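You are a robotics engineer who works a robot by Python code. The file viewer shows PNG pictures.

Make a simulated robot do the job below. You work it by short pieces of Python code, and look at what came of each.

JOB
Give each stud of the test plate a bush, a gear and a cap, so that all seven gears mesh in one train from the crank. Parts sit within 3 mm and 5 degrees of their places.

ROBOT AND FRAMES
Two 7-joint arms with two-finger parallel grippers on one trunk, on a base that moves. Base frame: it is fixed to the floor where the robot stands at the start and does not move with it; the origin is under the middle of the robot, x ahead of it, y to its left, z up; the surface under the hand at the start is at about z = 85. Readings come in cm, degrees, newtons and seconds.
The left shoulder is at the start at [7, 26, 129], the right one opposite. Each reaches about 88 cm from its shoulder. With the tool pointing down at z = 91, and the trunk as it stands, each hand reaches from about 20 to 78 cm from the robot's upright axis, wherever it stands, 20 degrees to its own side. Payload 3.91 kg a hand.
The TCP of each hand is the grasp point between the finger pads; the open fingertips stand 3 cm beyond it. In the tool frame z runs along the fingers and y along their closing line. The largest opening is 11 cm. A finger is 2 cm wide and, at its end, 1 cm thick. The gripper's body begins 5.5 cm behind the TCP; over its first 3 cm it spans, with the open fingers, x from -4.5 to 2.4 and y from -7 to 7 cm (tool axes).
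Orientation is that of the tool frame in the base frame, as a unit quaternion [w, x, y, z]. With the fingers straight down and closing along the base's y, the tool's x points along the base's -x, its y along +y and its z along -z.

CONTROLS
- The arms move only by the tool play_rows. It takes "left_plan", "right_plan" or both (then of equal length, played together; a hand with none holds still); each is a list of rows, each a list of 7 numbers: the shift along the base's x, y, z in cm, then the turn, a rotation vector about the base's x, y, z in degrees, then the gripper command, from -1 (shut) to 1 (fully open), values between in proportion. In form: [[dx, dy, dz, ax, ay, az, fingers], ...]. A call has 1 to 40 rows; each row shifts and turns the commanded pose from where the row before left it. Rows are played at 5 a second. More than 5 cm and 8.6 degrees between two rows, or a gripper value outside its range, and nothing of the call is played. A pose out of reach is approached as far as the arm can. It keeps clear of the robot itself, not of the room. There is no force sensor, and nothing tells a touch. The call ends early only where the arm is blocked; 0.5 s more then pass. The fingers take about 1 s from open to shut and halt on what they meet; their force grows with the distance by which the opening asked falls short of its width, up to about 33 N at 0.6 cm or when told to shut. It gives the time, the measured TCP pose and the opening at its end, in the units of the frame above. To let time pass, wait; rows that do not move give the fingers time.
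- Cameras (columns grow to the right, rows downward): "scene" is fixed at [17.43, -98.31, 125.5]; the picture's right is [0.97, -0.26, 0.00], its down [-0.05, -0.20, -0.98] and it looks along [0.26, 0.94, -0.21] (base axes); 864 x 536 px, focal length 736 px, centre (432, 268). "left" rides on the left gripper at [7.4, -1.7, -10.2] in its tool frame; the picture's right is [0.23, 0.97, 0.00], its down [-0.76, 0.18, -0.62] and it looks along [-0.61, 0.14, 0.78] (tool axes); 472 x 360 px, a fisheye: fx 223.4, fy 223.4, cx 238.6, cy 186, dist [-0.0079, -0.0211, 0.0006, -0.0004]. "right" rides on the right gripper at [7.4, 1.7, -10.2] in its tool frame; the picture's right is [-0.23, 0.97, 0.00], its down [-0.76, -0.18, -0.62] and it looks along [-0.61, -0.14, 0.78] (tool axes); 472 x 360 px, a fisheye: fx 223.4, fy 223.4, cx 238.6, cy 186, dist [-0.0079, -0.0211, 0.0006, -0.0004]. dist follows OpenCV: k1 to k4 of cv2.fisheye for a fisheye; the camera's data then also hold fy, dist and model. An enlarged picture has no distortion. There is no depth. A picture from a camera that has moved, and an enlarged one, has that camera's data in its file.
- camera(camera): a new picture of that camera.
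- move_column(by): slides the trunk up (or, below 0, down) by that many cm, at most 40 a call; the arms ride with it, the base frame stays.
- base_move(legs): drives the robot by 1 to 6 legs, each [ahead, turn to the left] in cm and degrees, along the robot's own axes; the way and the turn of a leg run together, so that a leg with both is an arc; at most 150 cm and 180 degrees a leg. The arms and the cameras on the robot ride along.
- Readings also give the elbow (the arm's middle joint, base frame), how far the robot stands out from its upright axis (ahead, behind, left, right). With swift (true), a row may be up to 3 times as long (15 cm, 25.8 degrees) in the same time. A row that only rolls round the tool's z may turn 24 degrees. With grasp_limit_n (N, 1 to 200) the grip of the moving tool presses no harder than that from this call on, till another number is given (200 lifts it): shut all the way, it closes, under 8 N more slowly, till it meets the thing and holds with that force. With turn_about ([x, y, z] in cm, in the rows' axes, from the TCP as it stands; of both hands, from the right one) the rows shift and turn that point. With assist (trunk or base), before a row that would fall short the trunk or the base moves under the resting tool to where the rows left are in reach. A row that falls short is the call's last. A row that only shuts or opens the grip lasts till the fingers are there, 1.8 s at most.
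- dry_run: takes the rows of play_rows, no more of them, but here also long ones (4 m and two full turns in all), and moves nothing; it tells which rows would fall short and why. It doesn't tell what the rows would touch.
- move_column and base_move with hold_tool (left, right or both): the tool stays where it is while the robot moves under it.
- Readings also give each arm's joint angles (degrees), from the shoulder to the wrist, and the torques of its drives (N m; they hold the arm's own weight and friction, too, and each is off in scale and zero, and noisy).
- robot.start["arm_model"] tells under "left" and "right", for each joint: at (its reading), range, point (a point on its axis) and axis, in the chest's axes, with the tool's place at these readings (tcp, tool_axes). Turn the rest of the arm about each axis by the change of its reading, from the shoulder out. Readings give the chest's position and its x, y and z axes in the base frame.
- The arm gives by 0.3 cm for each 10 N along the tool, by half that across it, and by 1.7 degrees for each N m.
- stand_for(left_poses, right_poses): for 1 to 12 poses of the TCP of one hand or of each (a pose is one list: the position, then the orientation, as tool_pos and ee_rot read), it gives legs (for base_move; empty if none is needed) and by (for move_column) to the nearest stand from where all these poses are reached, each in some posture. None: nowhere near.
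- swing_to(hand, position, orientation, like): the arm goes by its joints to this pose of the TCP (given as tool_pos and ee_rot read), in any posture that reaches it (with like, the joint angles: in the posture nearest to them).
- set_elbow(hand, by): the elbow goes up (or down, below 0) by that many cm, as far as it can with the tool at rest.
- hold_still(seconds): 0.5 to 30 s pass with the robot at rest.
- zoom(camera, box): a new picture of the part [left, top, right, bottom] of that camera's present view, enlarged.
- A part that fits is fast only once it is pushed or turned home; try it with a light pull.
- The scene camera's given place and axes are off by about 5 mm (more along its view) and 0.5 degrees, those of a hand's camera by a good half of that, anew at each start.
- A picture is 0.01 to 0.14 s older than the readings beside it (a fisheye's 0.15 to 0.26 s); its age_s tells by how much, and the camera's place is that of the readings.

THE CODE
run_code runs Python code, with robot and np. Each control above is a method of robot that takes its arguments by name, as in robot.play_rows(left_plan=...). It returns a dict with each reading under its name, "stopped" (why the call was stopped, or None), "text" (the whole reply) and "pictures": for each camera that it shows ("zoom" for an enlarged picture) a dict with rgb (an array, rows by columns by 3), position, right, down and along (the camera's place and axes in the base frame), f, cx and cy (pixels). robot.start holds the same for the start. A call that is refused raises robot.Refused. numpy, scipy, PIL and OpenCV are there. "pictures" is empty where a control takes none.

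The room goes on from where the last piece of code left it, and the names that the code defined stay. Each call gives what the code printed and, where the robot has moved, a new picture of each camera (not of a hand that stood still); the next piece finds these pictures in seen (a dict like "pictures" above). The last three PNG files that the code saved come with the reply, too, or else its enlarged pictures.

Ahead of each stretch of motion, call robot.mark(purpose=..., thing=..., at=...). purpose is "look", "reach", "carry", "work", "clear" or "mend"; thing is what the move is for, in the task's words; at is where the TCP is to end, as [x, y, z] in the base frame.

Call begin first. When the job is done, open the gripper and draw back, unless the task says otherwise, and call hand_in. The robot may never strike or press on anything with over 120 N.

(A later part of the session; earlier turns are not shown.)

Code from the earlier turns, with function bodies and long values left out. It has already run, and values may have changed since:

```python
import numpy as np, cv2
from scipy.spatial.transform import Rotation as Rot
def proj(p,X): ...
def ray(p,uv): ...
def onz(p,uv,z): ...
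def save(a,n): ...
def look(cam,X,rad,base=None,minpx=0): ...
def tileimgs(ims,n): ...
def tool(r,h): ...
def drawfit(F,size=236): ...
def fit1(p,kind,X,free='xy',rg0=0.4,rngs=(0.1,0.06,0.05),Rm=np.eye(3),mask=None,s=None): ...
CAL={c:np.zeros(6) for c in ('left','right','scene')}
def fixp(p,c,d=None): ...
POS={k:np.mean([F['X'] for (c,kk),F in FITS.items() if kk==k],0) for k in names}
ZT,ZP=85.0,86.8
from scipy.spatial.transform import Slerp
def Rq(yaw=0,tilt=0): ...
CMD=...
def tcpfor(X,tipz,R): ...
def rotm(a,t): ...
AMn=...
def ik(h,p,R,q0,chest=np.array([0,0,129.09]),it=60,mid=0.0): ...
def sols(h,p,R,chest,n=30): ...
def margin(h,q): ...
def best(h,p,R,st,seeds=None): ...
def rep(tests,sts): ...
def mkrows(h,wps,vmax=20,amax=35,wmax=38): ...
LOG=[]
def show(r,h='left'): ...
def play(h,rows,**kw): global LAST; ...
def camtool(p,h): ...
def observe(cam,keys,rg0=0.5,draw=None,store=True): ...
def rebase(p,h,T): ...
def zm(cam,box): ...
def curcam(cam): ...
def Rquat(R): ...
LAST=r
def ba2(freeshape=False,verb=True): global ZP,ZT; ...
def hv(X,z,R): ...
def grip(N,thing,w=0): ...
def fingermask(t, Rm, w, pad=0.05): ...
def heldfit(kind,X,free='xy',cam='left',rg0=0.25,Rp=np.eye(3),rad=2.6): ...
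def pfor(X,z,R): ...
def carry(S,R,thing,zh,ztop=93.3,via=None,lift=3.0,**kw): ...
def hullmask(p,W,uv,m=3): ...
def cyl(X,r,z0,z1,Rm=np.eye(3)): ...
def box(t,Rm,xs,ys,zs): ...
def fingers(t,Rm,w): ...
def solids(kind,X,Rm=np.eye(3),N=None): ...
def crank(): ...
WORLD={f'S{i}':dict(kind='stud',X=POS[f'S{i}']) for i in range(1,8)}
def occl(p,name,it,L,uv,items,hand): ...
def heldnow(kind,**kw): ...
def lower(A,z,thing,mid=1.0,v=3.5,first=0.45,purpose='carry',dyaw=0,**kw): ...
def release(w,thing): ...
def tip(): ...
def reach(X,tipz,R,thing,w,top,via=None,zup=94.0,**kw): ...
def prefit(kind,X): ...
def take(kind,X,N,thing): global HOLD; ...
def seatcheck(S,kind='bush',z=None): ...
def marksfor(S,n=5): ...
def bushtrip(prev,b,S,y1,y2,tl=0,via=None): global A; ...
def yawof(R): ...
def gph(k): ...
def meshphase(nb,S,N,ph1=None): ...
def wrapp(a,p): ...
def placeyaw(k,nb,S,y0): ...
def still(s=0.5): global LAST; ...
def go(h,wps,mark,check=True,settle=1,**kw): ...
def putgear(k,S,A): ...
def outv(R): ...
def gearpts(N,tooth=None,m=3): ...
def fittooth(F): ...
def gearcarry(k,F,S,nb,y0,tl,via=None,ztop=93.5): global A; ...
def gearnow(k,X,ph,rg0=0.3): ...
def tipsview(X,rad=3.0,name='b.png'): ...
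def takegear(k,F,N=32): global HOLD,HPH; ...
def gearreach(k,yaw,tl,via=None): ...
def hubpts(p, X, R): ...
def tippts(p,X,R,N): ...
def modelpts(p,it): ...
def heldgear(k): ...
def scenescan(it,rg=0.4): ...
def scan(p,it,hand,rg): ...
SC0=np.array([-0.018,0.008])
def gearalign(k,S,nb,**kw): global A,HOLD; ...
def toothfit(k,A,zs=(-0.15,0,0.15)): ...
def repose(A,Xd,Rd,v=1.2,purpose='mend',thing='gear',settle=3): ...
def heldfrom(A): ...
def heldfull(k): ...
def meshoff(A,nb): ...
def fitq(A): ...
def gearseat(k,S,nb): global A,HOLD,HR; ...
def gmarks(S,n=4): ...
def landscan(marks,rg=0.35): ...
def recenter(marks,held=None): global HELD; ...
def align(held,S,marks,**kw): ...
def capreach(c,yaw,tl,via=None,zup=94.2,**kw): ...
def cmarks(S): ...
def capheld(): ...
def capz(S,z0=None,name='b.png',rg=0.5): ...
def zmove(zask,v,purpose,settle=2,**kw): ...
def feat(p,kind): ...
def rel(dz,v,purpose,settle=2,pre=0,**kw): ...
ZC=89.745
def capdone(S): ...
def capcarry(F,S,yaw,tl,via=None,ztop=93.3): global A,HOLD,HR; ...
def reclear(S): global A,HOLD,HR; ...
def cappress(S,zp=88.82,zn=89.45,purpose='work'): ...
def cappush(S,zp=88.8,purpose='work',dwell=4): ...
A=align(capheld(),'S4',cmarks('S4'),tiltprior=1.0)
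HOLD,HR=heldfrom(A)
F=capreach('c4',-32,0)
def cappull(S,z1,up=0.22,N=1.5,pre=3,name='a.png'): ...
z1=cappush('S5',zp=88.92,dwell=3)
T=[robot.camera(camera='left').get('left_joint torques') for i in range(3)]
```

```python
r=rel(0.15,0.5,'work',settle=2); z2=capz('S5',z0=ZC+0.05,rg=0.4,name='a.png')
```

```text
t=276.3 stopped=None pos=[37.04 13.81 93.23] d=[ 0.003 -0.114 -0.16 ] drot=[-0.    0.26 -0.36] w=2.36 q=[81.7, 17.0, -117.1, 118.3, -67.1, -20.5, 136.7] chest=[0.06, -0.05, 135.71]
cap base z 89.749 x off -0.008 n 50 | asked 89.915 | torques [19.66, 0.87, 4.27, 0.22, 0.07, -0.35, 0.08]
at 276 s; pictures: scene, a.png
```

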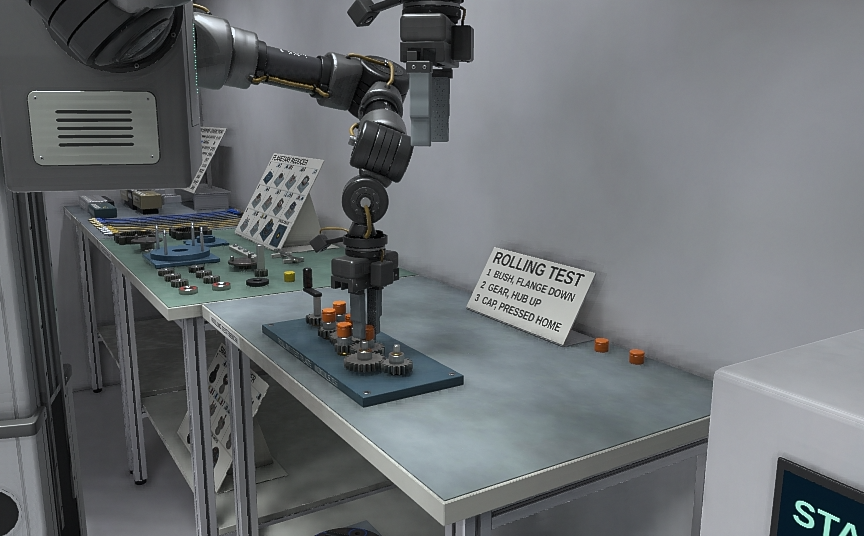

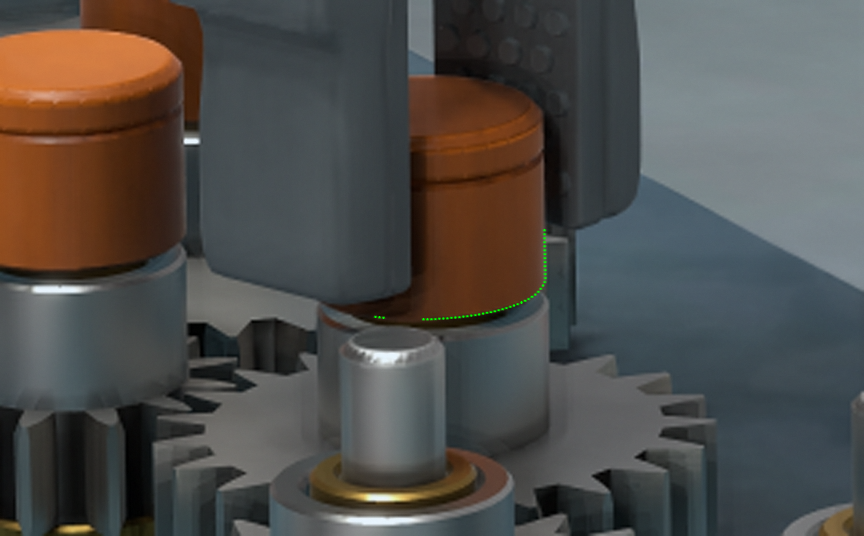

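```python
capdone('S5')
print(POS['c5'],POS['c6'])
```

```text
t=277.3 stopped=None pos=[36.96 13.81 93.46] d=[-0.077 -0.114  0.07 ] drot=[-0.    0.26 -0.36] w=3.85 q=[81.8, 17.0, -117.1, 118.4, -67.1, -20.4, 136.8] chest=[0.08, -0.07, 135.71]
[77.622 11.364 85.006] [80.288  4.295 85.006]
at 277 s; pictures: scene, left
```

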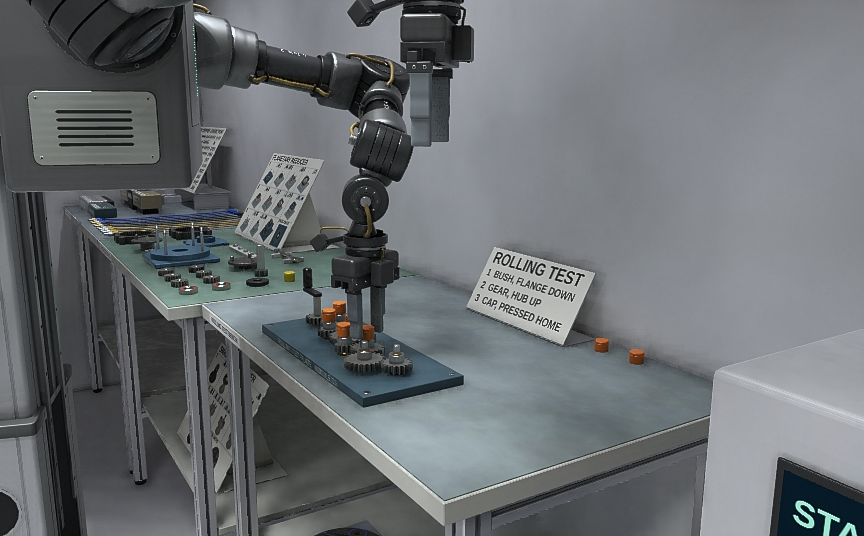

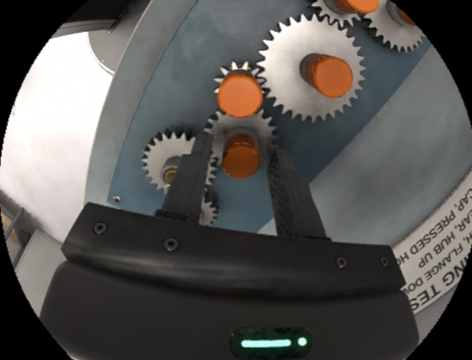

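```python
qa=fixp(look('scene',np.array([76,13,90.]),11),CAL['scene']); save(qa['rgb'],'a.png')
t,Rm=tool(LAST,'left')
qb=fixp(look('scene',t+[0,0,8],14),CAL['scene']); im=qb['rgb'].copy()
def drawbox(im,q,t,Rm,xs,ys,zs,col=(0,255,0)):
    P=np.array([[x,y,z] for x in xs for y in ys for z in zs],float); U=proj(q,t+P@Rm.T)
    for i in range(8):
        for j in range(i):
            if (P[i]!=P[j]).sum()==1: cv2.line(im,tuple(int(round(a)) for a in U[i]),tuple(int(round(a)) for a in U[j]),col,1,cv2.LINE_AA)
drawbox(im,qb,t,Rm,(-4.5,2.4),(-7,7),(-8.5,-5.5)); save(im,'b.png')
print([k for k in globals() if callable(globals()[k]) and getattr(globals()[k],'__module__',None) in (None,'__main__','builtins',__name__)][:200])
```

```text
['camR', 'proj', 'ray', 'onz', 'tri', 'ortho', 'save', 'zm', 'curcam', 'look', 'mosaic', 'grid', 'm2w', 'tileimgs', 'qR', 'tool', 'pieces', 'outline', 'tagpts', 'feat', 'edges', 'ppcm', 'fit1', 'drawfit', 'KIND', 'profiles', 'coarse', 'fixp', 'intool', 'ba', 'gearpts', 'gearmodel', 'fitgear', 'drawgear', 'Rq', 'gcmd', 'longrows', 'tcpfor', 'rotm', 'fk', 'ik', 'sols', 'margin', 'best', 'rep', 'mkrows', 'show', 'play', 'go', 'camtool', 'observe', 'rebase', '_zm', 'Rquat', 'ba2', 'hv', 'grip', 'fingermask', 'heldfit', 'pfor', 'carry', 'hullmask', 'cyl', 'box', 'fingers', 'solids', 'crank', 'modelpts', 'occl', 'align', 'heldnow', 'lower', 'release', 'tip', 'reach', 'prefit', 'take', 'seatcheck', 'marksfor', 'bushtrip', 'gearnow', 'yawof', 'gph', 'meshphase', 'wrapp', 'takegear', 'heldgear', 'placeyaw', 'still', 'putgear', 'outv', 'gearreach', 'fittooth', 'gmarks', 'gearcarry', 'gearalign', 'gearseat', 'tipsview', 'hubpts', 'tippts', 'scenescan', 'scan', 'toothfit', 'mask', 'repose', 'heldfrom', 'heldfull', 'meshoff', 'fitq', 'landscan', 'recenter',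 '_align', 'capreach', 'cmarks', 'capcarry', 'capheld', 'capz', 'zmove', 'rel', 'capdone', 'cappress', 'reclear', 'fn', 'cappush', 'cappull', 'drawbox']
at 277 s; pictures: a.png, b.png
```

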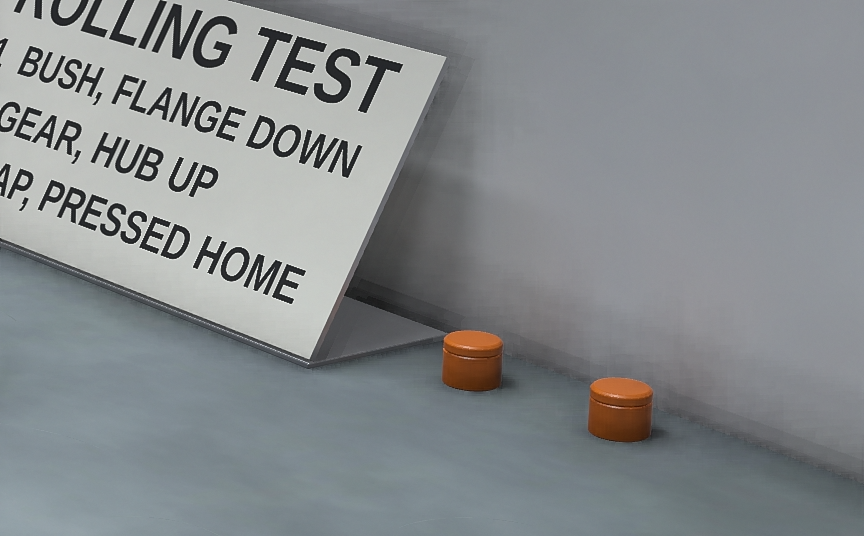

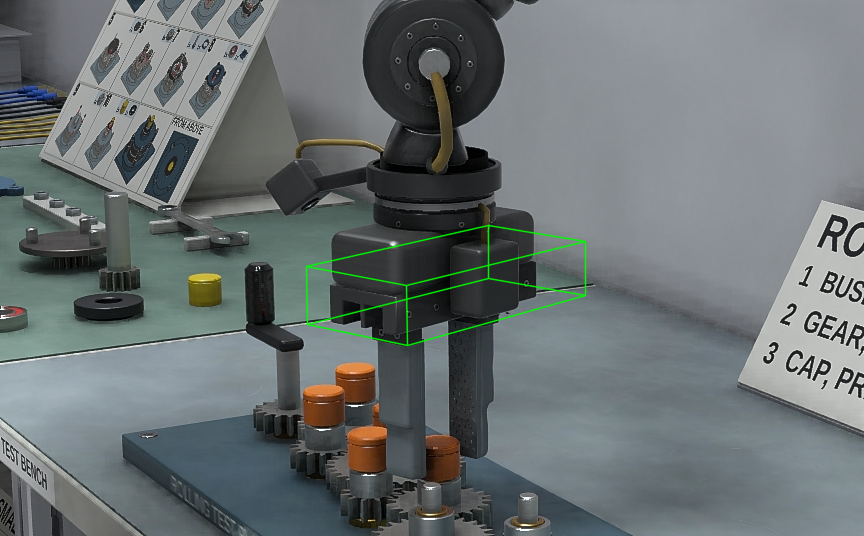

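```python
n=np.array([0.958,0.286,0]); tt=np.array([-0.286,0.958,0])
a=onz(qa,(310,368),85.0); b=onz(qa,(447,336),85.0); c_=onz(qa,(0,247),85.0)
print(a,b,c_); print('n,t',[(round(x@n,2),round(x@tt,2)) for x in (a,b,c_)])
d=ray(qa,(446,57)); d=np.array(d); o=np.array(qa['position'])
nn=np.cross(b-a,[0,0,1]); s=((a-o)@nn)/(d@nn); top=o+s*d; print('top',top,top@n,top@tt)
for u in [(700,422),(850,487)]: w=onz(qa,u,85.0); print('wall foot',w,w@n)
im=qb['rgb'].copy()
drawbox(im,qb,t,Rm,(-2.3,2.3),(-5.3,5.3),(-10.6,-5.5)); drawbox(im,qb,t,Rm,(-4.5,-2.3),(-1.7,1.7),(-10.6,-7.0),(255,255,0)); save(cv2.resize(im[100:500,220:640],None,fx=2,fy=2),'b.png')
print('c5',POS['c5']@n,POS['c5']@tt,'c6',POS['c6']@n,POS['c6']@tt)
```

```text
[71.995 14.774 85.   ] [79.631 17.337 85.   ] [65.642 35.464 85.   ]
n,t [(np.float64(73.2), np.float64(-6.44)), (np.float64(81.24), np.float64(-6.17)), (np.float64(73.03), np.float64(15.2))]
top [78.762 17.046 97.446] 80.32926670414562 -6.196330713731812
wall foot [84.026  4.535 85.   ] 81.79347074418473
wall foot [85.405 -3.438 85.   ] 80.8349648663196
c5 77.61210806234726 -11.312812066775521 c6 78.14425074028655 -18.84749417872868
at 277 s; pictures: b.png
```

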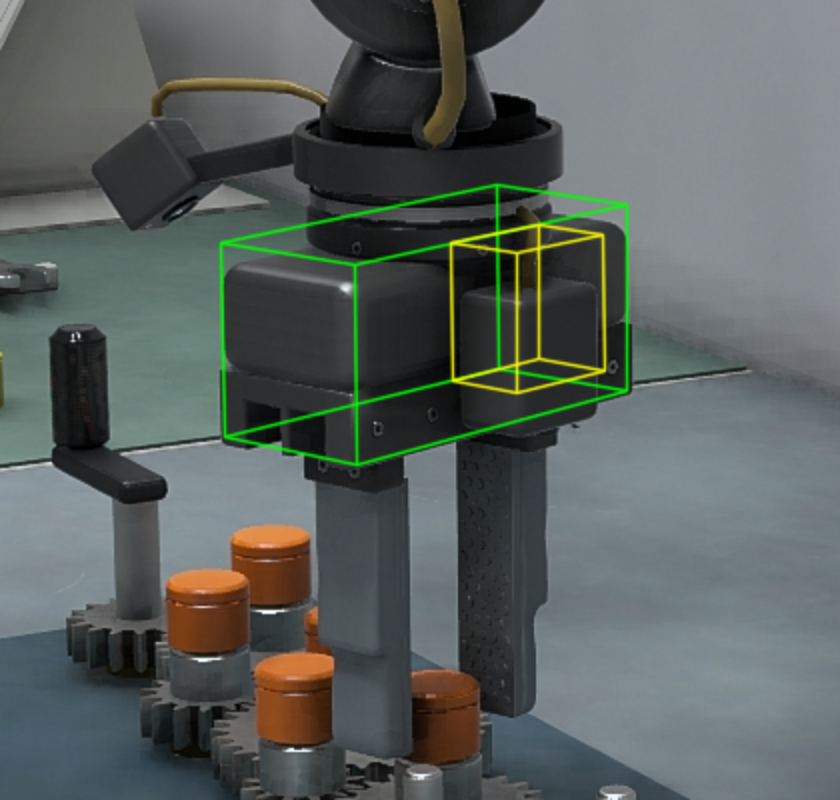

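```python
def boxpts(xs,ys,zs,st=0.3):
    g=[np.linspace(min(a),max(a),max(2,int(abs(a[1]-a[0])/st)+1)) for a in (xs,ys,zs)]
    P=np.stack(np.meshgrid(*g,indexing='ij'),-1); m=np.zeros(P.shape[:3],bool); m[[0,-1]]=1; m[:,[0,-1]]=1; m[:,:,[0,-1]]=1
    return P[m]
def handpts(w):
    o=[]
    for s in(-1,1):
        o+=[boxpts((-1.05,1.05),(s*w/2,s*(w/2+1.1)),(0.3,3.05)),boxpts((-1.1,1.1),(s*w/2,s*(w/2+1.55)),(-5.5,0.4))]
    o+=[boxpts((-2.35,2.35),(-5.4,5.4),(-10.4,-5.5)),boxpts((-4.5,-2.3),(-1.7,1.7),(-10,-5.8)),boxpts((-3.4,3.4),(-3.4,3.4),(-14.5,-10.4),0.6),boxpts((-4,4),(-5,5),(-23,-15),1),boxpts((6,10),(-3.5,0.2),(-13,-9.5),0.5)]
    return np.vstack(o)
HP=handpts(3.9)
def clear_card(P):
    N=P@n; T=P@tt; Z=P[:,2]
    e=np.array([80.33-73.2,12.45]); L=np.linalg.norm(e); e/=L
    u=(N-73.2)*e[0]+(Z-85)*e[1]; v=(N-73.2)*e[1]-(Z-85)*e[0]
    du=np.maximum(np.maximum(-u,u-L),0); dv=np.maximum(np.maximum(-v,v-0.4),0); dt=np.maximum(-6.4-T,0)
    d1=np.sqrt(du**2+dv**2+dt**2)
    d2=np.sqrt(np.maximum(73.2-N,0)**2+np.maximum(Z-85.3,0)**2+dt**2)
    return min(d1.min(),d2.min()), (81.3-N).min(), (Z-85).min()
def cgrasp(c,yaw,tl):
    R=Rq(yaw,tl); s=np.sin(np.radians(tl)); return tcpfor(POS[c]+0.65*np.tan(np.radians(tl))*outv(R),ZT+max(0.55,0.25+s),R),R
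for c in ['c5','c6']:
    for tl in (20,25,30,35,40,45):
        print(c,tl,[ (yaw,)+tuple(np.round(clear_card(cgrasp(c,yaw,tl)[0]+HP@Rq(yaw,tl).T)[:2],1).tolist()) for yaw in (-10,0,10,17,25)])
```

```text
c5 20 [(-10, 0.0, 1.2), (0, 0.0, 1.6), (10, 0.7, 2.0), (17, 1.3, 2.2), (25, 1.5, 2.0)]
c5 25 [(-10, 0.0, 1.2), (0, 0.5, 1.6), (10, 1.2, 2.1), (17, 1.4, 2.4), (25, 1.5, 2.0)]
c5 30 [(-10, 0.1, 1.2), (0, 0.7, 1.6), (10, 1.1, 2.0), (17, 1.4, 2.4), (25, 1.5, 1.9)]
c5 35 [(-10, 0.2, 1.1), (0, 0.6, 1.5), (10, 1.1, 2.0), (17, 1.4, 2.3), (25, 1.6, 1.9)]
c5 40 [(-10, 0.1, 1.1), (0, 0.6, 1.5), (10, 1.1, 2.0), (17, 1.4, 2.3), (25, 1.6, 1.9)]
c5 45 [(-10, 0.0, 1.0), (0, 0.6, 1.4), (10, 1.1, 1.9), (17, 1.4, 2.2), (25, 1.6, 1.8)]
c6 20 [(-10, 5.6, 0.7), (0, 6.3, 1.1), (10, 7.0, 1.5), (17, 7.1, 1.7), (25, 7.3, 1.5)]
c6 25 [(-10, 5.4, 0.6), (0, 6.3, 1.1), (10, 7.0, 1.5), (17, 7.2, 1.9), (25, 7.6, 1.4)]
c6 30 [(-10, 5.2, 0.6), (0, 6.2, 1.0), (10, 7.0, 1.5), (17, 7.3, 1.8), (25, 7.8, 1.4)]
c6 35 [(-10, 5.1, 0.6), (0, 6.2, 1.0), (10, 7.0, 1.5), (17, 7.5, 1.8), (25, 8.1, 1.4)]
c6 40 [(-10, 4.9, 0.6), (0, 6.1, 1.0), (10, 7.1, 1.4), (17, 7.6, 1.8), (25, 8.3, 1.3)]
c6 45 [(-10, 4.8, 0.5), (0, 6.0, 0.9), (10, 7.2, 1.4), (17, 7.8, 1.7), (25, 8.6, 1.3)]
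at 277 s; pictures: none, as the robot has not moved
```

```python
for tz in (7,0,-7,-14):
    for c in ['c5','c6']:
        s=''
        for yaw in (5,15):
            for tl in (15,20,25,30,35,40,45):
                p,R=cgrasp(c,yaw,tl); q,e,el=best('left',p,R,(0,0,tz),seeds=[[78,8,-118,57,-58,5,111],[80,-10,-85,30,-65,-10,100]])
                s+=' %d/%d:'%(yaw,tl)+('e%.1f'%e if e>0.05 else 'm%.0f,el%.0f'%(margin('left',q).min(),q[3]))
        print(tz,c,s)
print(AMn['left']['rng'])
```

```text
7 c5  5/15:e16.1 5/20:e2.6 5/25:e1.5 5/30:e0.4 5/35:m14,el16 5/40:m20,el24 5/45:m24,el32 15/15:e4.0 15/20:e3.0 15/25:e2.0 15/30:e1.2 15/35:e0.4 15/40:m14,el16 15/45:m16,el19
7 c6  5/15:e18.7 5/20:e18.1 5/25:e5.4 5/30:e4.5 5/35:e3.8 5/40:e3.1 5/45:e2.7 15/15:e19.2 15/20:e6.9 15/25:e6.1 15/30:e5.3 15/35:e4.7 15/40:e4.1 15/45:e3.7
0 c5  5/15:e14.9 5/20:m9,el11 5/25:m15,el17 5/30:m20,el22 5/35:m25,el36 5/40:m29,el44 5/45:m31,el50 15/15:e1.7 15/20:e0.5 15/25:m15,el18 15/30:m15,el17 15/35:m20,el28 15/40:m24,el37 15/45:m26,el43
0 c6  5/15:e17.2 5/20:e15.8 5/25:e3.0 5/30:e2.0 5/35:e1.0 5/40:e0.1 5/45:m11,el17 15/15:e18.4 15/20:e4.6 15/25:e3.7 15/30:e2.8 15/35:e2.0 15/40:e1.3 15/45:e0.9
-7 c5  5/15:e12.4 5/20:m14,el16 5/25:m15,el19 5/30:m25,el36 5/35:m29,el46 5/40:m32,el53 5/45:m34,el59 15/15:m12,el15 15/20:m15,el17 15/25:m14,el16 15/30:m20,el27 15/35:m24,el39 15/40:m27,el47 15/45:m29,el52
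-7 c6  5/15:e17.1 5/20:e15.9 5/25:e1.1 5/30:m8,el16 5/35:m12,el18 5/40:m14,el25 5/45:m19,el36 15/15:e17.6 15/20:e2.8 15/25:e1.8 15/30:e0.8 15/35:m8,el17 15/40:m10,el19 15/45:m11,el23
-14 c5  5/15:e7.5 5/20:m12,el14 5/25:m19,el30 5/30:m22,el43 5/35:m24,el52 5/40:m27,el59 5/45:m30,el64 15/15:m15,el17 15/20:m13,el15 15/25:m11,el13 15/30:m18,el34 15/35:m20,el44 15/40:m21,el51 15/45:m24,el56
-14 c6  5/15:e17.2 5/20:e15.8 5/25:m8,el17 5/30:m11,el18 5/35:m11,el17 5/40:m17,el33 5/45:m21,el43 15/15:e18.6 15/20:e1.8 15/25:e0.5 15/30:m9,el18 15/35:m10,el18 15/40:m10,el20 15/45:m14,el31
[[ -66.  170.]
 [ -23.  147.]
 [-147.  147.]
 [   2.  144.]
 [ -84.   84.]
 [-115.  115.]
 [-172.  172.]]
at 277 s; pictures: none, as the robot has not moved
```

```python
def cplace(S,yaw,tl,z):
    R=Rq(yaw,tl); s=np.sin(np.radians(tl)); return tcpfor(POS[S]+0.65*np.tan(np.radians(tl))*outv(R),z+max(0.55,0.25+s),R),R
for tz in (0,-4,-7,-10,-14):
    for S,tl in [('S6',30),('S6',35),('S7',35),('S7',40)]:
        s=''
        for yaw in (-30,-45,-60,-75,-90):
            o=[]
            for z in (89,93.3):
                p,R=cplace(S,yaw,tl,z); q,e,el=best('left',p,R,(0,0,tz),seeds=[[82,17,-117,118,-67,-20,137],[60,30,-100,120,-40,-20,120]]); o.append((e,margin('left',q).min(),q[3]))
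            o=np.array(o); s+=' %d:'%yaw+('e%.1f'%o[:,0].max() if o[:,0].max()>0.05 else 'm%.0f,el%.0f'%(o[:,1].min(),o[:,2].max()))
        print(tz,S,tl,s)
```

```text
0 S6 30  -30:e13.9 -45:e0.8 -60:m2,el142 -75:m6,el138 -90:m11,el133
0 S6 35  -30:e17.1 -45:e1.6 -60:m1,el143 -75:m6,el138 -90:m11,el133
0 S7 35  -30:e6.7 -45:m7,el137 -60:m10,el134 -75:m15,el129 -90:m20,el124
0 S7 40  -30:e13.4 -45:m6,el138 -60:m10,el134 -75:m14,el130 -90:m21,el123
-4 S6 30  -30:e13.2 -45:e3.6 -60:e1.7 -75:m2,el142 -90:m7,el137
-4 S6 35  -30:e17.0 -45:e4.9 -60:e2.6 -75:m2,el142 -90:m7,el137
-4 S7 35  -30:e8.8 -45:m3,el141 -60:m6,el138 -75:m11,el133 -90:m17,el127
-4 S7 40  -30:e13.5 -45:m2,el142 -60:m5,el139 -75:m11,el133 -90:m17,el127
-7 S6 30  -30:e12.6 -45:e5.5 -60:e3.7 -75:e0.3 -90:m5,el139
-7 S6 35  -30:e17.0 -45:e7.1 -60:e4.8 -75:e0.7 -90:m5,el139
-7 S7 35  -30:e8.6 -45:m1,el143 -60:m4,el140 -75:m9,el135 -90:m15,el129
-7 S7 40  -30:e12.5 -45:e1.1 -60:m3,el141 -75:m8,el136 -90:m15,el129
-10 S6 30  -30:e11.9 -45:e6.9 -60:e5.1 -75:e1.6 -90:m3,el141
-10 S6 35  -30:e17.0 -45:e8.9 -60:e6.5 -75:e2.3 -90:m3,el141
-10 S7 35  -30:e8.7 -45:e1.2 -60:m2,el142 -75:m7,el137 -90:m13,el131
-10 S7 40  -30:e11.4 -45:e2.8 -60:m1,el143 -75:m6,el138 -90:m13,el131
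-14 S6 30  -30:e10.8 -45:e8.0 -60:e6.1 -75:e2.5 -90:m2,el142
-14 S6 35  -30:e15.4 -45:e10.5 -60:e7.9 -75:e3.5 -90:m2,el142
-14 S7 35  -30:e7.6 -45:e2.2 -60:m1,el143 -75:m6,el138 -90:m12,el132
-14 S7 40  -30:e10.2 -45:e4.1 -60:e1.0 -75:m5,el139 -90:m12,el132
at 277 s; pictures: none, as the robot has not moved
```

```python
def clear_plate(P,skip):
    d=[]
    for i in range(1,8):
        S=f'S{i}'
        if S==skip: continue
        top=91.63 if (f'C{i}' in WORLD or i==6) else 90.97
        rr=np.linalg.norm(P[:,:2]-POS[S][:2],axis=1); d.append(np.hypot(np.maximum(rr-1.18,0),np.maximum(P[:,2]-top,0)).min())
    rr=np.linalg.norm(P[:,:2]-[30.2,38.4],axis=1); d.append(np.hypot(np.maximum(rr-1,0),np.maximum(P[:,2]-96.6,0)).min())
    return np.round(d,1)
for S,yaw,tl in [('S6',-85,33),('S7',-70,40),('S7',-80,40)]:
    p,R=cplace(S,yaw,tl,89.5); print(S,clear_plate(p+HP@R.T,S))
    for z in (89,93.3):
        p,R=cplace(S,yaw,tl,z); q,e,el=best('left',p,R,(0,0,-5),seeds=[[82,17,-117,118,-67,-20,137],[60,30,-100,120,-40,-20,120]]); print(q.round(0),e,el.round(0))
for c,yaw,tl in [('c5',12,33),('c6',5,40),('c6',8,42)]:
    p,R=cgrasp(c,yaw,tl); q,e,el=best('left',p,R,(0,0,-5),seeds=[[78,8,-118,57,-58,5,111],[80,-10,-85,30,-65,-10,100]]); print(c,q.round(0),e,el.round(0),clear_card(p+HP@R.T))
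```

```text
S6 [ 7.1  4.   3.9  4.4  2.   1.  12.9]
[  80.   38. -102.  136.  -48.  -22.   89.] 0.0 [ 38.  47. 118.]
[  87.   38. -100.  140.  -50.  -18.   98.] 0.0 [ 39.  47. 122.]
S7 [ 8.6  5.3  2.   2.5  3.9  0.9 16. ]
[ 72.  38. -95. 132. -44. -32.  94.] 0.0 [ 37.  47. 114.]
[ 82.  37. -98. 136. -46. -29. 104.] 0.0 [ 39.  46. 119.]
S7 [ 8.2  5.   1.9  2.9  3.9  0.4 15.8]
[ 73.  39. -95. 128. -43. -21.  84.] 0.0 [ 37.  47. 115.]
[ 79.  39. -93. 132. -47. -19.  92.] 0.0 [ 38.  47. 118.]
c5 [ 74.   0. -79.  35. -53. -38. 120.] 0.0 [ 44.  23. 114.] (np.float64(1.2112408147246674), np.float64(2.1168173681314073), np.float64(0.18653441485790268))
c6 [ 73. -11. -80.  20. -37. -34. 104.] 0.0 [ 42.  16. 114.] (np.float64(6.701624923437993), np.float64(1.1881596987449399), np.float64(0.18525829236564562))
c6 [ 72. -11. -81.  22. -36. -37. 107.] 0.0 [ 42.  16. 113.] (np.float64(6.983223482225268), np.float64(1.31568336259393), np.float64(0.18508612341413766))
at 277 s; pictures: none, as the robot has not moved
```

```python
pg,Rg=cgrasp('c5',12,33); pre=pg-6*Rg[:,2]; c=CMD['left']
wp=[dict(p=tcpfor(tip(),95.0,c['R']),R=c['R'],b=2.2,v=14),dict(p=pre+[0,0,12],R=Rg,w=3.9)]
rows=mkrows('left',wp); print(len(rows))
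# clearance along the way
p,R=c['p'].copy(),c['R'].copy(); m=[]
for w in rows:
    p=p+w[:3]; R=Rot.from_rotvec(np.radians(w[3:6])).as_matrix()@R; P=p+HP@R.T; m.append((min(clear_plate(P,None)),)+clear_card(P)[:2])
print(np.round(m,1).T)
r=go('left',wp,('reach','cap'),settle=0)
```

```text
15
[[ 0.6  1.3  3.3  3.8  5.4  8.3 10.8 14.2 17.3 18.4 19.8 21.9 23.8 24.9 25.3]
 [31.  31.4 31.1 29.6 27.  24.4 22.  19.5 17.1 14.7 12.3  9.9  8.4  7.7  7.6]
 [35.7 35.7 34.7 33.5 30.8 27.9 25.1 22.3 19.3 16.  12.8  9.6  7.3  5.8  5.4]]
t=280.7 stopped=None pos=[ 73.26  10.38 105.34] d=[ 0.02  -0.053 -0.008] drot=[ 0.06  0.18 -0.12] w=3.85 q=[89.0, 2.6, -109.0, 56.1, -60.4, -20.6, 155.6] chest=[-0.02, -0.02, 136.37]
at 281 s; pictures: scene, left
```

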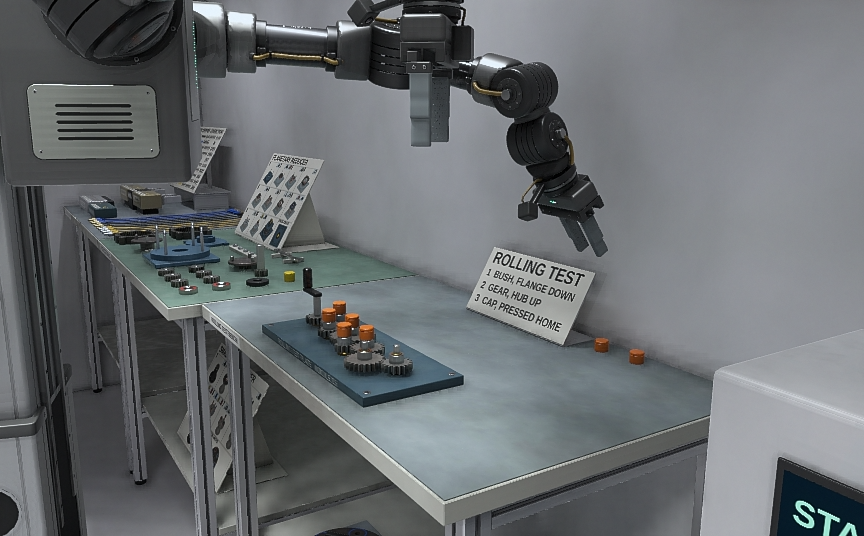

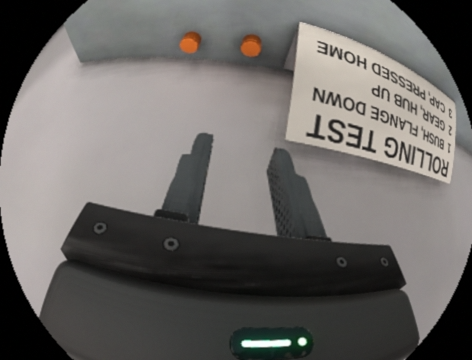

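```python
Pc=fixp(curcam('left'),CAL['left'])
im=cv2.resize(Pc['rgb'],None,fx=3,fy=3,interpolation=cv2.INTER_CUBIC)
for X in [a,b,top,POS['c5']+[0,0,1.9],POS['c6']+[0,0,1.9]]:
    u=(proj(Pc,np.array(X))+0.5)*3-0.5; cv2.circle(im,(int(u[0]),int(u[1])),4,(0,255,0),-1)
save(im[:560,400:1200],'a.png')
for dz in (0,-4,-8,-12): print(dz,np.round(clear_card(CMD['left']['p']+[0,0,dz]+HP@Rg.T),2))
for f in np.linspace(0,1,5): print(np.round(clear_card(pre+(pg-pre)*f+HP@Rg.T),2))
```

```text
0 [ 7.57  5.37 17.22]
-4 [ 5.07  5.37 13.22]
-8 [3.27 5.37 9.22]
-12 [1.89 5.37 5.22]
[1.89 5.37 5.22]
[1.69 4.56 3.96]
[1.36 3.75 2.7 ]
[1.21 2.93 1.44]
[1.21 2.12 0.19]
at 281 s; pictures: a.png
```

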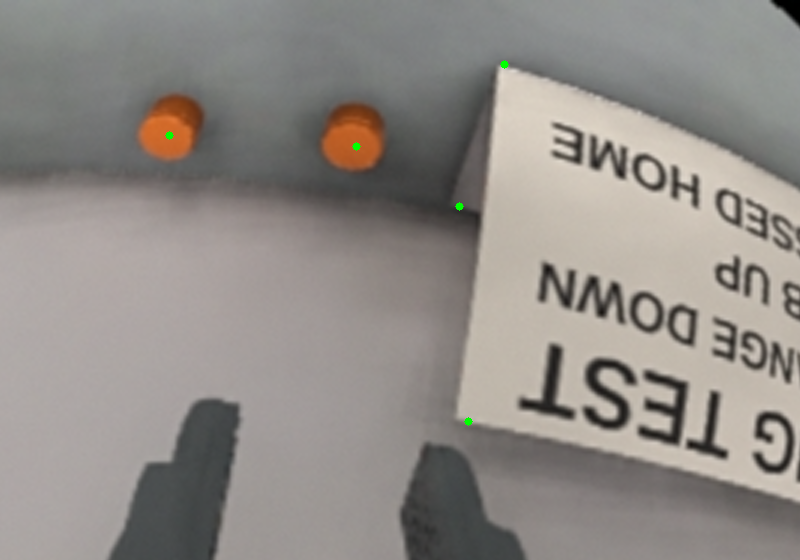

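```python
robot.mark(purpose='reach',thing='cap',at=[float(x) for x in pre])
before=LAST
r=robot.move_column(by=-12); print(r['text'])
```

```text
time_s: 282.8
left_tool_pos: [73.1, 10.51, 93.49]
left_ee_rot: [0.281, -0.099, 0.954, 0.03]
left_gripper_width: 3.85
left_joint angles: [89.8, 2.6, -110.0, 56.8, -60.4, -19.9, 156.6]
left_joint torques: [23.63, 0.46, 3.37, -2.96, 0.6, -0.38, 0.08]
left_elbow: [44.95, 24.72, 122.78]
right_tool_pos: [39.01, -18.13, 112.95]
right_ee_rot: [0.0, 0.216, 0.976, 0.001]
right_gripper_width: 11.0
right_joint angles: [128.8, 28.6, -106.8, 132.6, -68.5, 26.6, -141.0]
right_joint torques: [16.07, -2.21, 4.56, -2.72, 0.15, -0.14, 0.15]
right_elbow: [34.64, -41.2, 145.04]
trunk travel left (down, up): [-75.0, 19.0]
robot x, y, heading: [0.04, -0.09, -0.3]
stands out: [76.1, 28.4, 32.9, 48.6]
chest position: [-0.08, 0.17, 124.02]
chest axes: [[1.0, 0.0, 0.0003], [0.0, 1.0, 0.0], [-0.0003, 0.0, 1.0]]
at 283 s; pictures: scene, right, left
```

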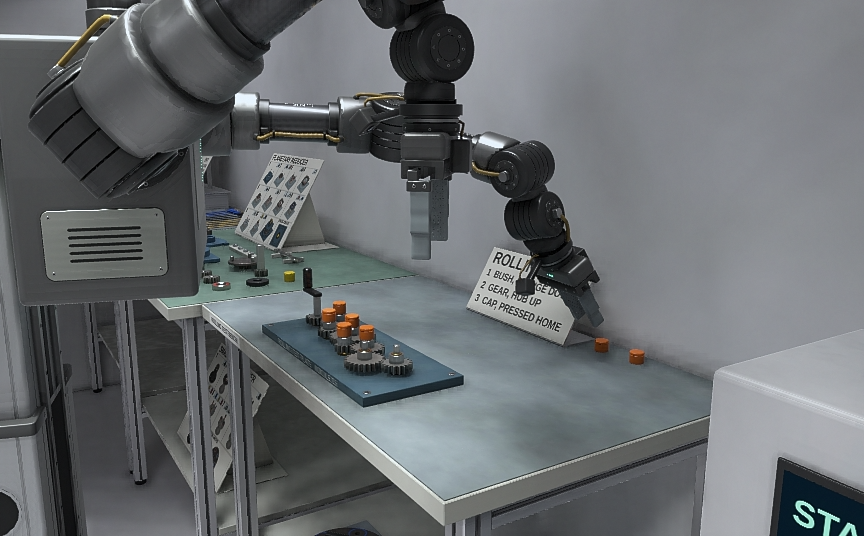

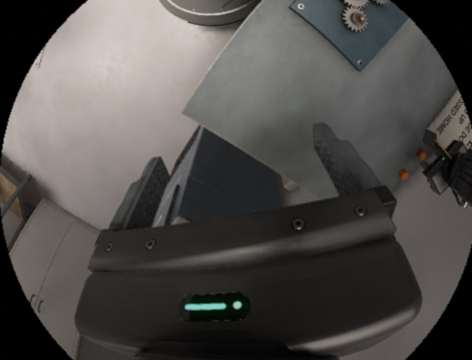

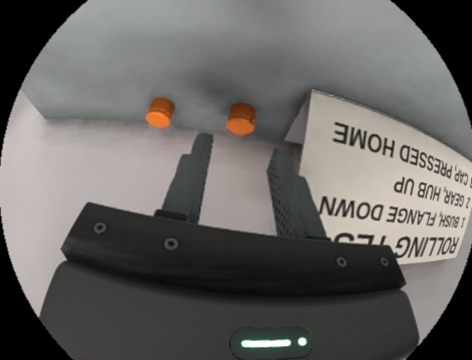

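```python
LAST=r; CMD['left']['p']=CMD['left']['p']+[0,0,-12]; CMD['right']['p']=CMD['right']['p']+[0,0,-12]
ims=[]; Fs={}
for cn in ('c5','c6'):
    F=prefit('cap',POS[cn]); ims.append(drawfit(F,400)); Fs[cn]=F
    qs=fixp(look('scene',POS[cn]+[0,0,1],2.6),CAL['scene']+np.r_[SC0,0,0,0,0]); G=fit1(qs,'cap',POS[cn],free='xy',rg0=0.2,rngs=(0.06,0.04,0.03)); print(cn,'scene',G['X']-POS[cn]); ims.append(drawfit(G,400))
save(tileimgs(ims,4),'a.png')
```

```text
before grip: in tool [0.718 0.044 9.634] moved [-0.013  0.153] res 0.8
c5 scene [-0.019 -0.003  0.   ]
before grip: in tool [-0.263 -7.473 10.253] moved [0.004 0.104] res 0.96
c6 scene [-0.03  -0.017  0.   ]
at 283 s; pictures: a.png
```

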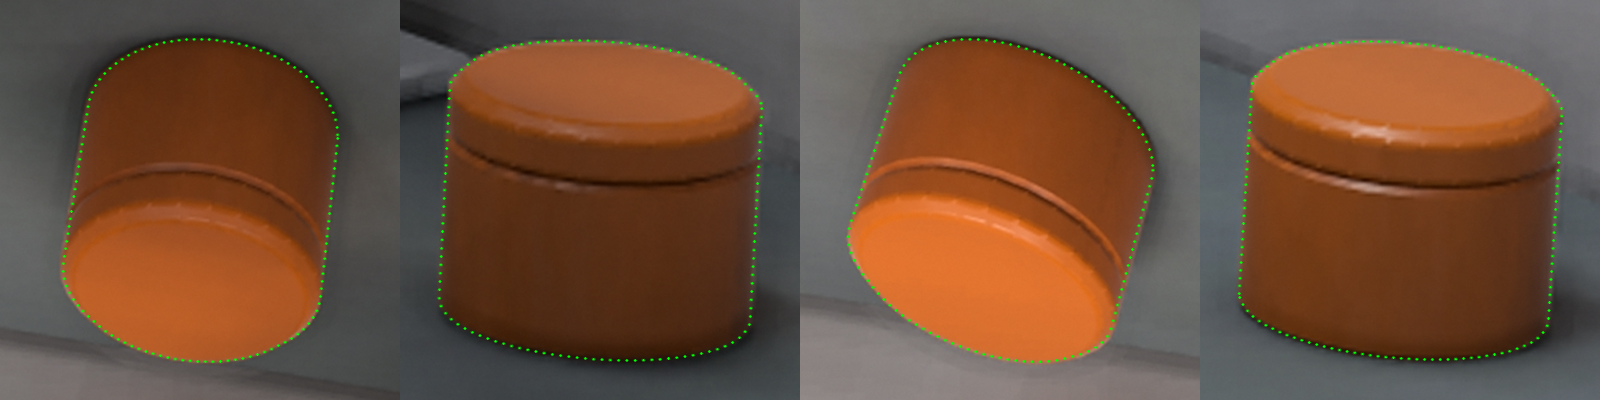

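```python
r=go('left',[dict(p=CMD['left']['p']+6.05*Rg[:,2]+0.03*Rg[:,1],v=7)],('reach','cap'),settle=2)
F=prefit('cap',POS['c5']); q=look('scene',POS['c5']+[0,0,2.5],4); save(tileimgs([F['p']['rgb'],drawfit(F,472)],2),'c.png'); save(q['rgb'],'a.png')
```

```text
t=284.5 stopped=None pos=[76.36 11.16 88.24] d=[-0.097  0.013 -0.034] drot=[ 0.09  0.18 -0.23] w=3.85 q=[82.9, -3.3, -113.0, 36.5, -52.0, -13.9, 145.3] chest=[-0.03, 0.16, 124.01]
before grip: in tool [ 0.752 -0.093  3.364] moved [-0.077 -0.045] res 0.52
at 285 s; pictures: scene, left, c.png, a.png
```

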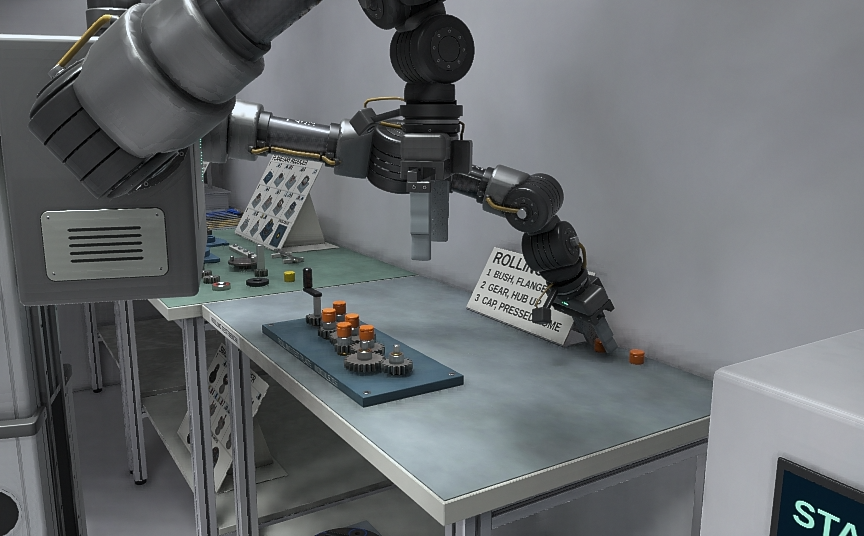

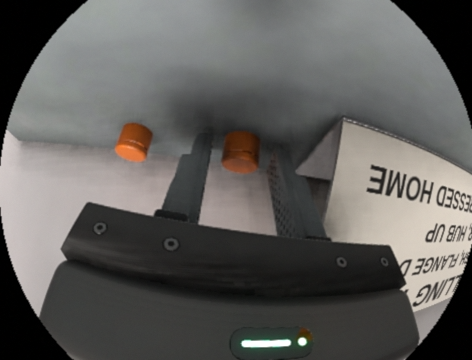

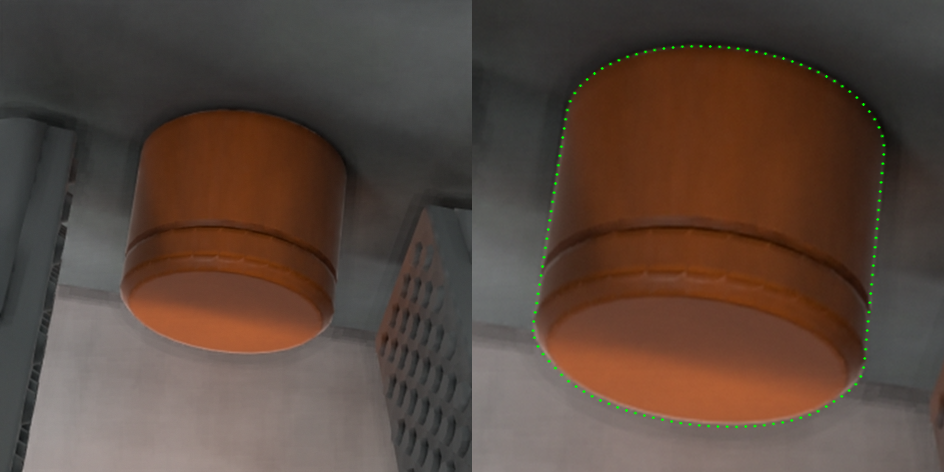

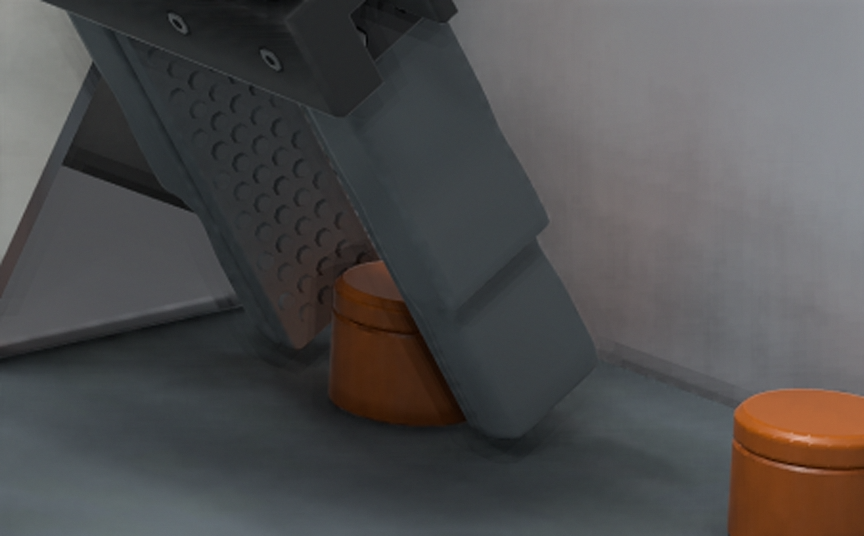

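```python
def pathclear(wp,skip,w=2.3):
    rows=mkrows('left',wp); c=CMD['left']; p,R=c['p'].copy(),c['R'].copy(); m=[]; H=handpts(w)
    for x in rows:
        p=p+x[:3]; R=Rot.from_rotvec(np.radians(x[3:6])).as_matrix()@R; P=p+H@R.T; m.append((min(clear_plate(P,skip)),)+clear_card(P)[:2])
    print(len(rows),'rows; least clearance plate, card, wall',np.round(np.min(m,0),1)); return np.min(m,0)
def farcarry(S,R,ztop=93.3,zh=91.55):
    c=CMD['left']; X0=c['p']+c['R']@HOLD; X1=POS[S]; o=outv(c['R'])
    sl=Slerp([0,1],Rot.from_matrix([c['R'],R])); Ri=lambda t:sl(t).as_matrix()
    return [dict(p=pfor(X0-2.5*o,X0[2]+5,c['R']),R=c['R'],b=3,v=12),dict(p=pfor(X0-9*o,ztop,Ri(0.1)),R=Ri(0.1),b=4),
            dict(p=pfor(X1,ztop,R),R=R,b=2.0),dict(p=pfor(X1,zh,R),R=R,v=7)]
F=take('cap',F['X'],33,'cap')
if 2.1<LAST['left_gripper_width']<2.5:
    wp=farcarry('S6',Rq(-85,33)); m=pathclear(wp,'S6')
    if m.min()>0.7:
        r=go('left',wp,('carry','cap'),settle=2)
        if r is not None and not r['stopped']:
            A=align(heldnow('cap'),'S6',cmarks('S6'),tiltprior=0.5); HOLD,HR=heldfrom(A)
```

```text
t=285.3 stopped=None pos=[76.39 11.16 88.21] d=[-0.067  0.013 -0.064] drot=[ 0.09  0.18 -0.23] w=2.3 q=[82.9, -3.3, -113.0, 36.3, -52.0, -13.8, 145.2] chest=[0.09, -0.05, 124.03]
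HOLD [ 0.718 -0.028  3.35 ] res 0.52
20 rows; least clearance plate, card, wall [2.3 2.  2.5]
t=289.8 stopped=None pos=[35.59  9.54 94.81] d=[ 0.002 -0.018  0.059] drot=[0.11 0.01 0.16] w=2.3 q=[88.7, 37.3, -107.2, 138.3, -44.6, -19.8, 94.6] chest=[0.02, -0.0, 123.85]
G6 camera shift [-0.05   0.102] 85
G7 camera shift [-0.073  0.091] 56
G5 camera shift [-0.164  0.08 ] 63
S7 camera shift [-0.161  0.145] 45
C5 camera shift [-0.096  0.085] 176
C4 camera shift [-0.059  0.074] 225
recentred by [-0.085  0.088]
scan shift [-0.038 -0.046  0.002] misfit [-0.001 -0.001  0.001 -0.   ]
lH:129/0.01mm lG6:85/0.02mm lG7:54/0.03mm lG5:62/0.02mm lS7:45/0.05mm lC5:228/0.05mm lC4:245/0.05mm sH:77/0.03mm sS6:63/0.04mm
cam d [ 0.053 -0.049 -0.122 -0.133 -0.034 -0.226] scene [ 0.02  -0.003]
held err [-0.066 -0.012] z 91.495 lean [-0.05  -0.046] sd [0.007 0.011 0.006 0.199 0.294 0.01 ] in tool [ 0.72  -0.025  3.373]
 phase G6 -26.48; phase G7 -52.72; phase G5 -11.83; phase G4 3.95;
at 290 s; pictures: scene, left, a.png
```

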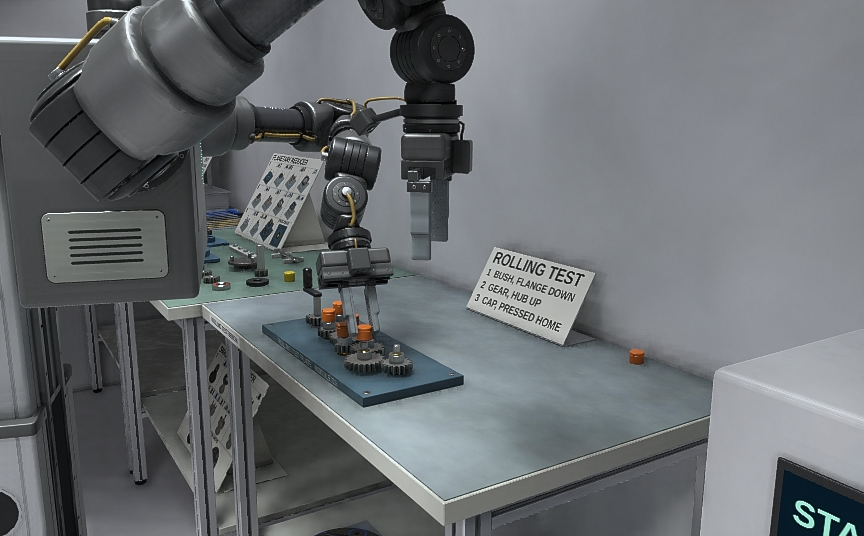

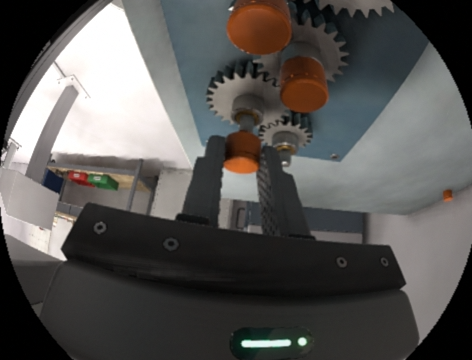

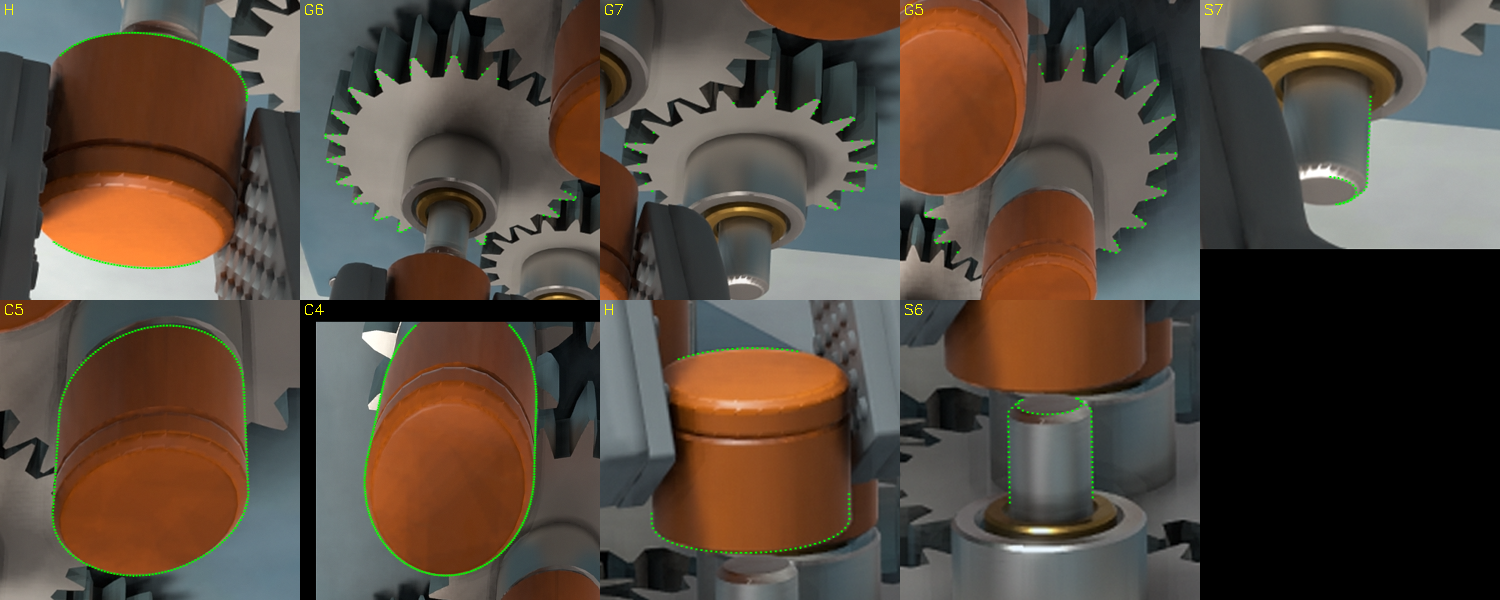

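```python
def cappush(S,zp=88.95,purpose='work',dwell=3,out=0.0):
    c=CMD['left']; e=A['err']+np.radians(A['tilt'])*0.3; z0=A['z']; p=c['p']+np.r_[-e,0]; o=outv(c['R'])*out
    robot.mark(purpose=purpose,thing='cap',at=[float(a) for a in p+o+[0,0,zp-z0]])
    rows=mkrows('left',[dict(p=p+[0,0,-0.25],v=1.5),dict(p=p+[0,0,90.0-z0],v=2.5),dict(p=p+o+[0,0,zp-z0],v=1.1)])
    g=rows[-1][6]; rows+=[[0,0,0,0,0,0,g]]*dwell
    r=play('left',rows)
    z1=capz(S,z0=ZC+0.05,rg=0.6)
    print('deflection',round(r['left_tool_pos'][2]-CMD['left']['p'][2],2))
    return z1
TF=np.array(LAST['left_joint torques']); print('free torques',TF)
z1=cappush('S6',zp=88.98,out=0.12)
```

```text
free torques [15.19  0.72  3.86  0.9   1.11 -0.13  0.03]
t=292.3 stopped=None pos=[35.59  9.69 92.9 ] d=[-0.074  0.239  0.665] drot=[-0.57 -0.35  0.17] w=2.3 q=[85.9, 37.8, -108.6, 136.4, -42.1, -21.5, 90.2] chest=[-0.14, -0.06, 123.87]
cap base z 89.736 x off -0.018 n 117 | asked 89.014 | torques [10.73, -0.58, -0.36, -0.39, -0.74, 0.22, 0.08]
deflection 0.66
at 292 s; pictures: scene, left, b.png
```

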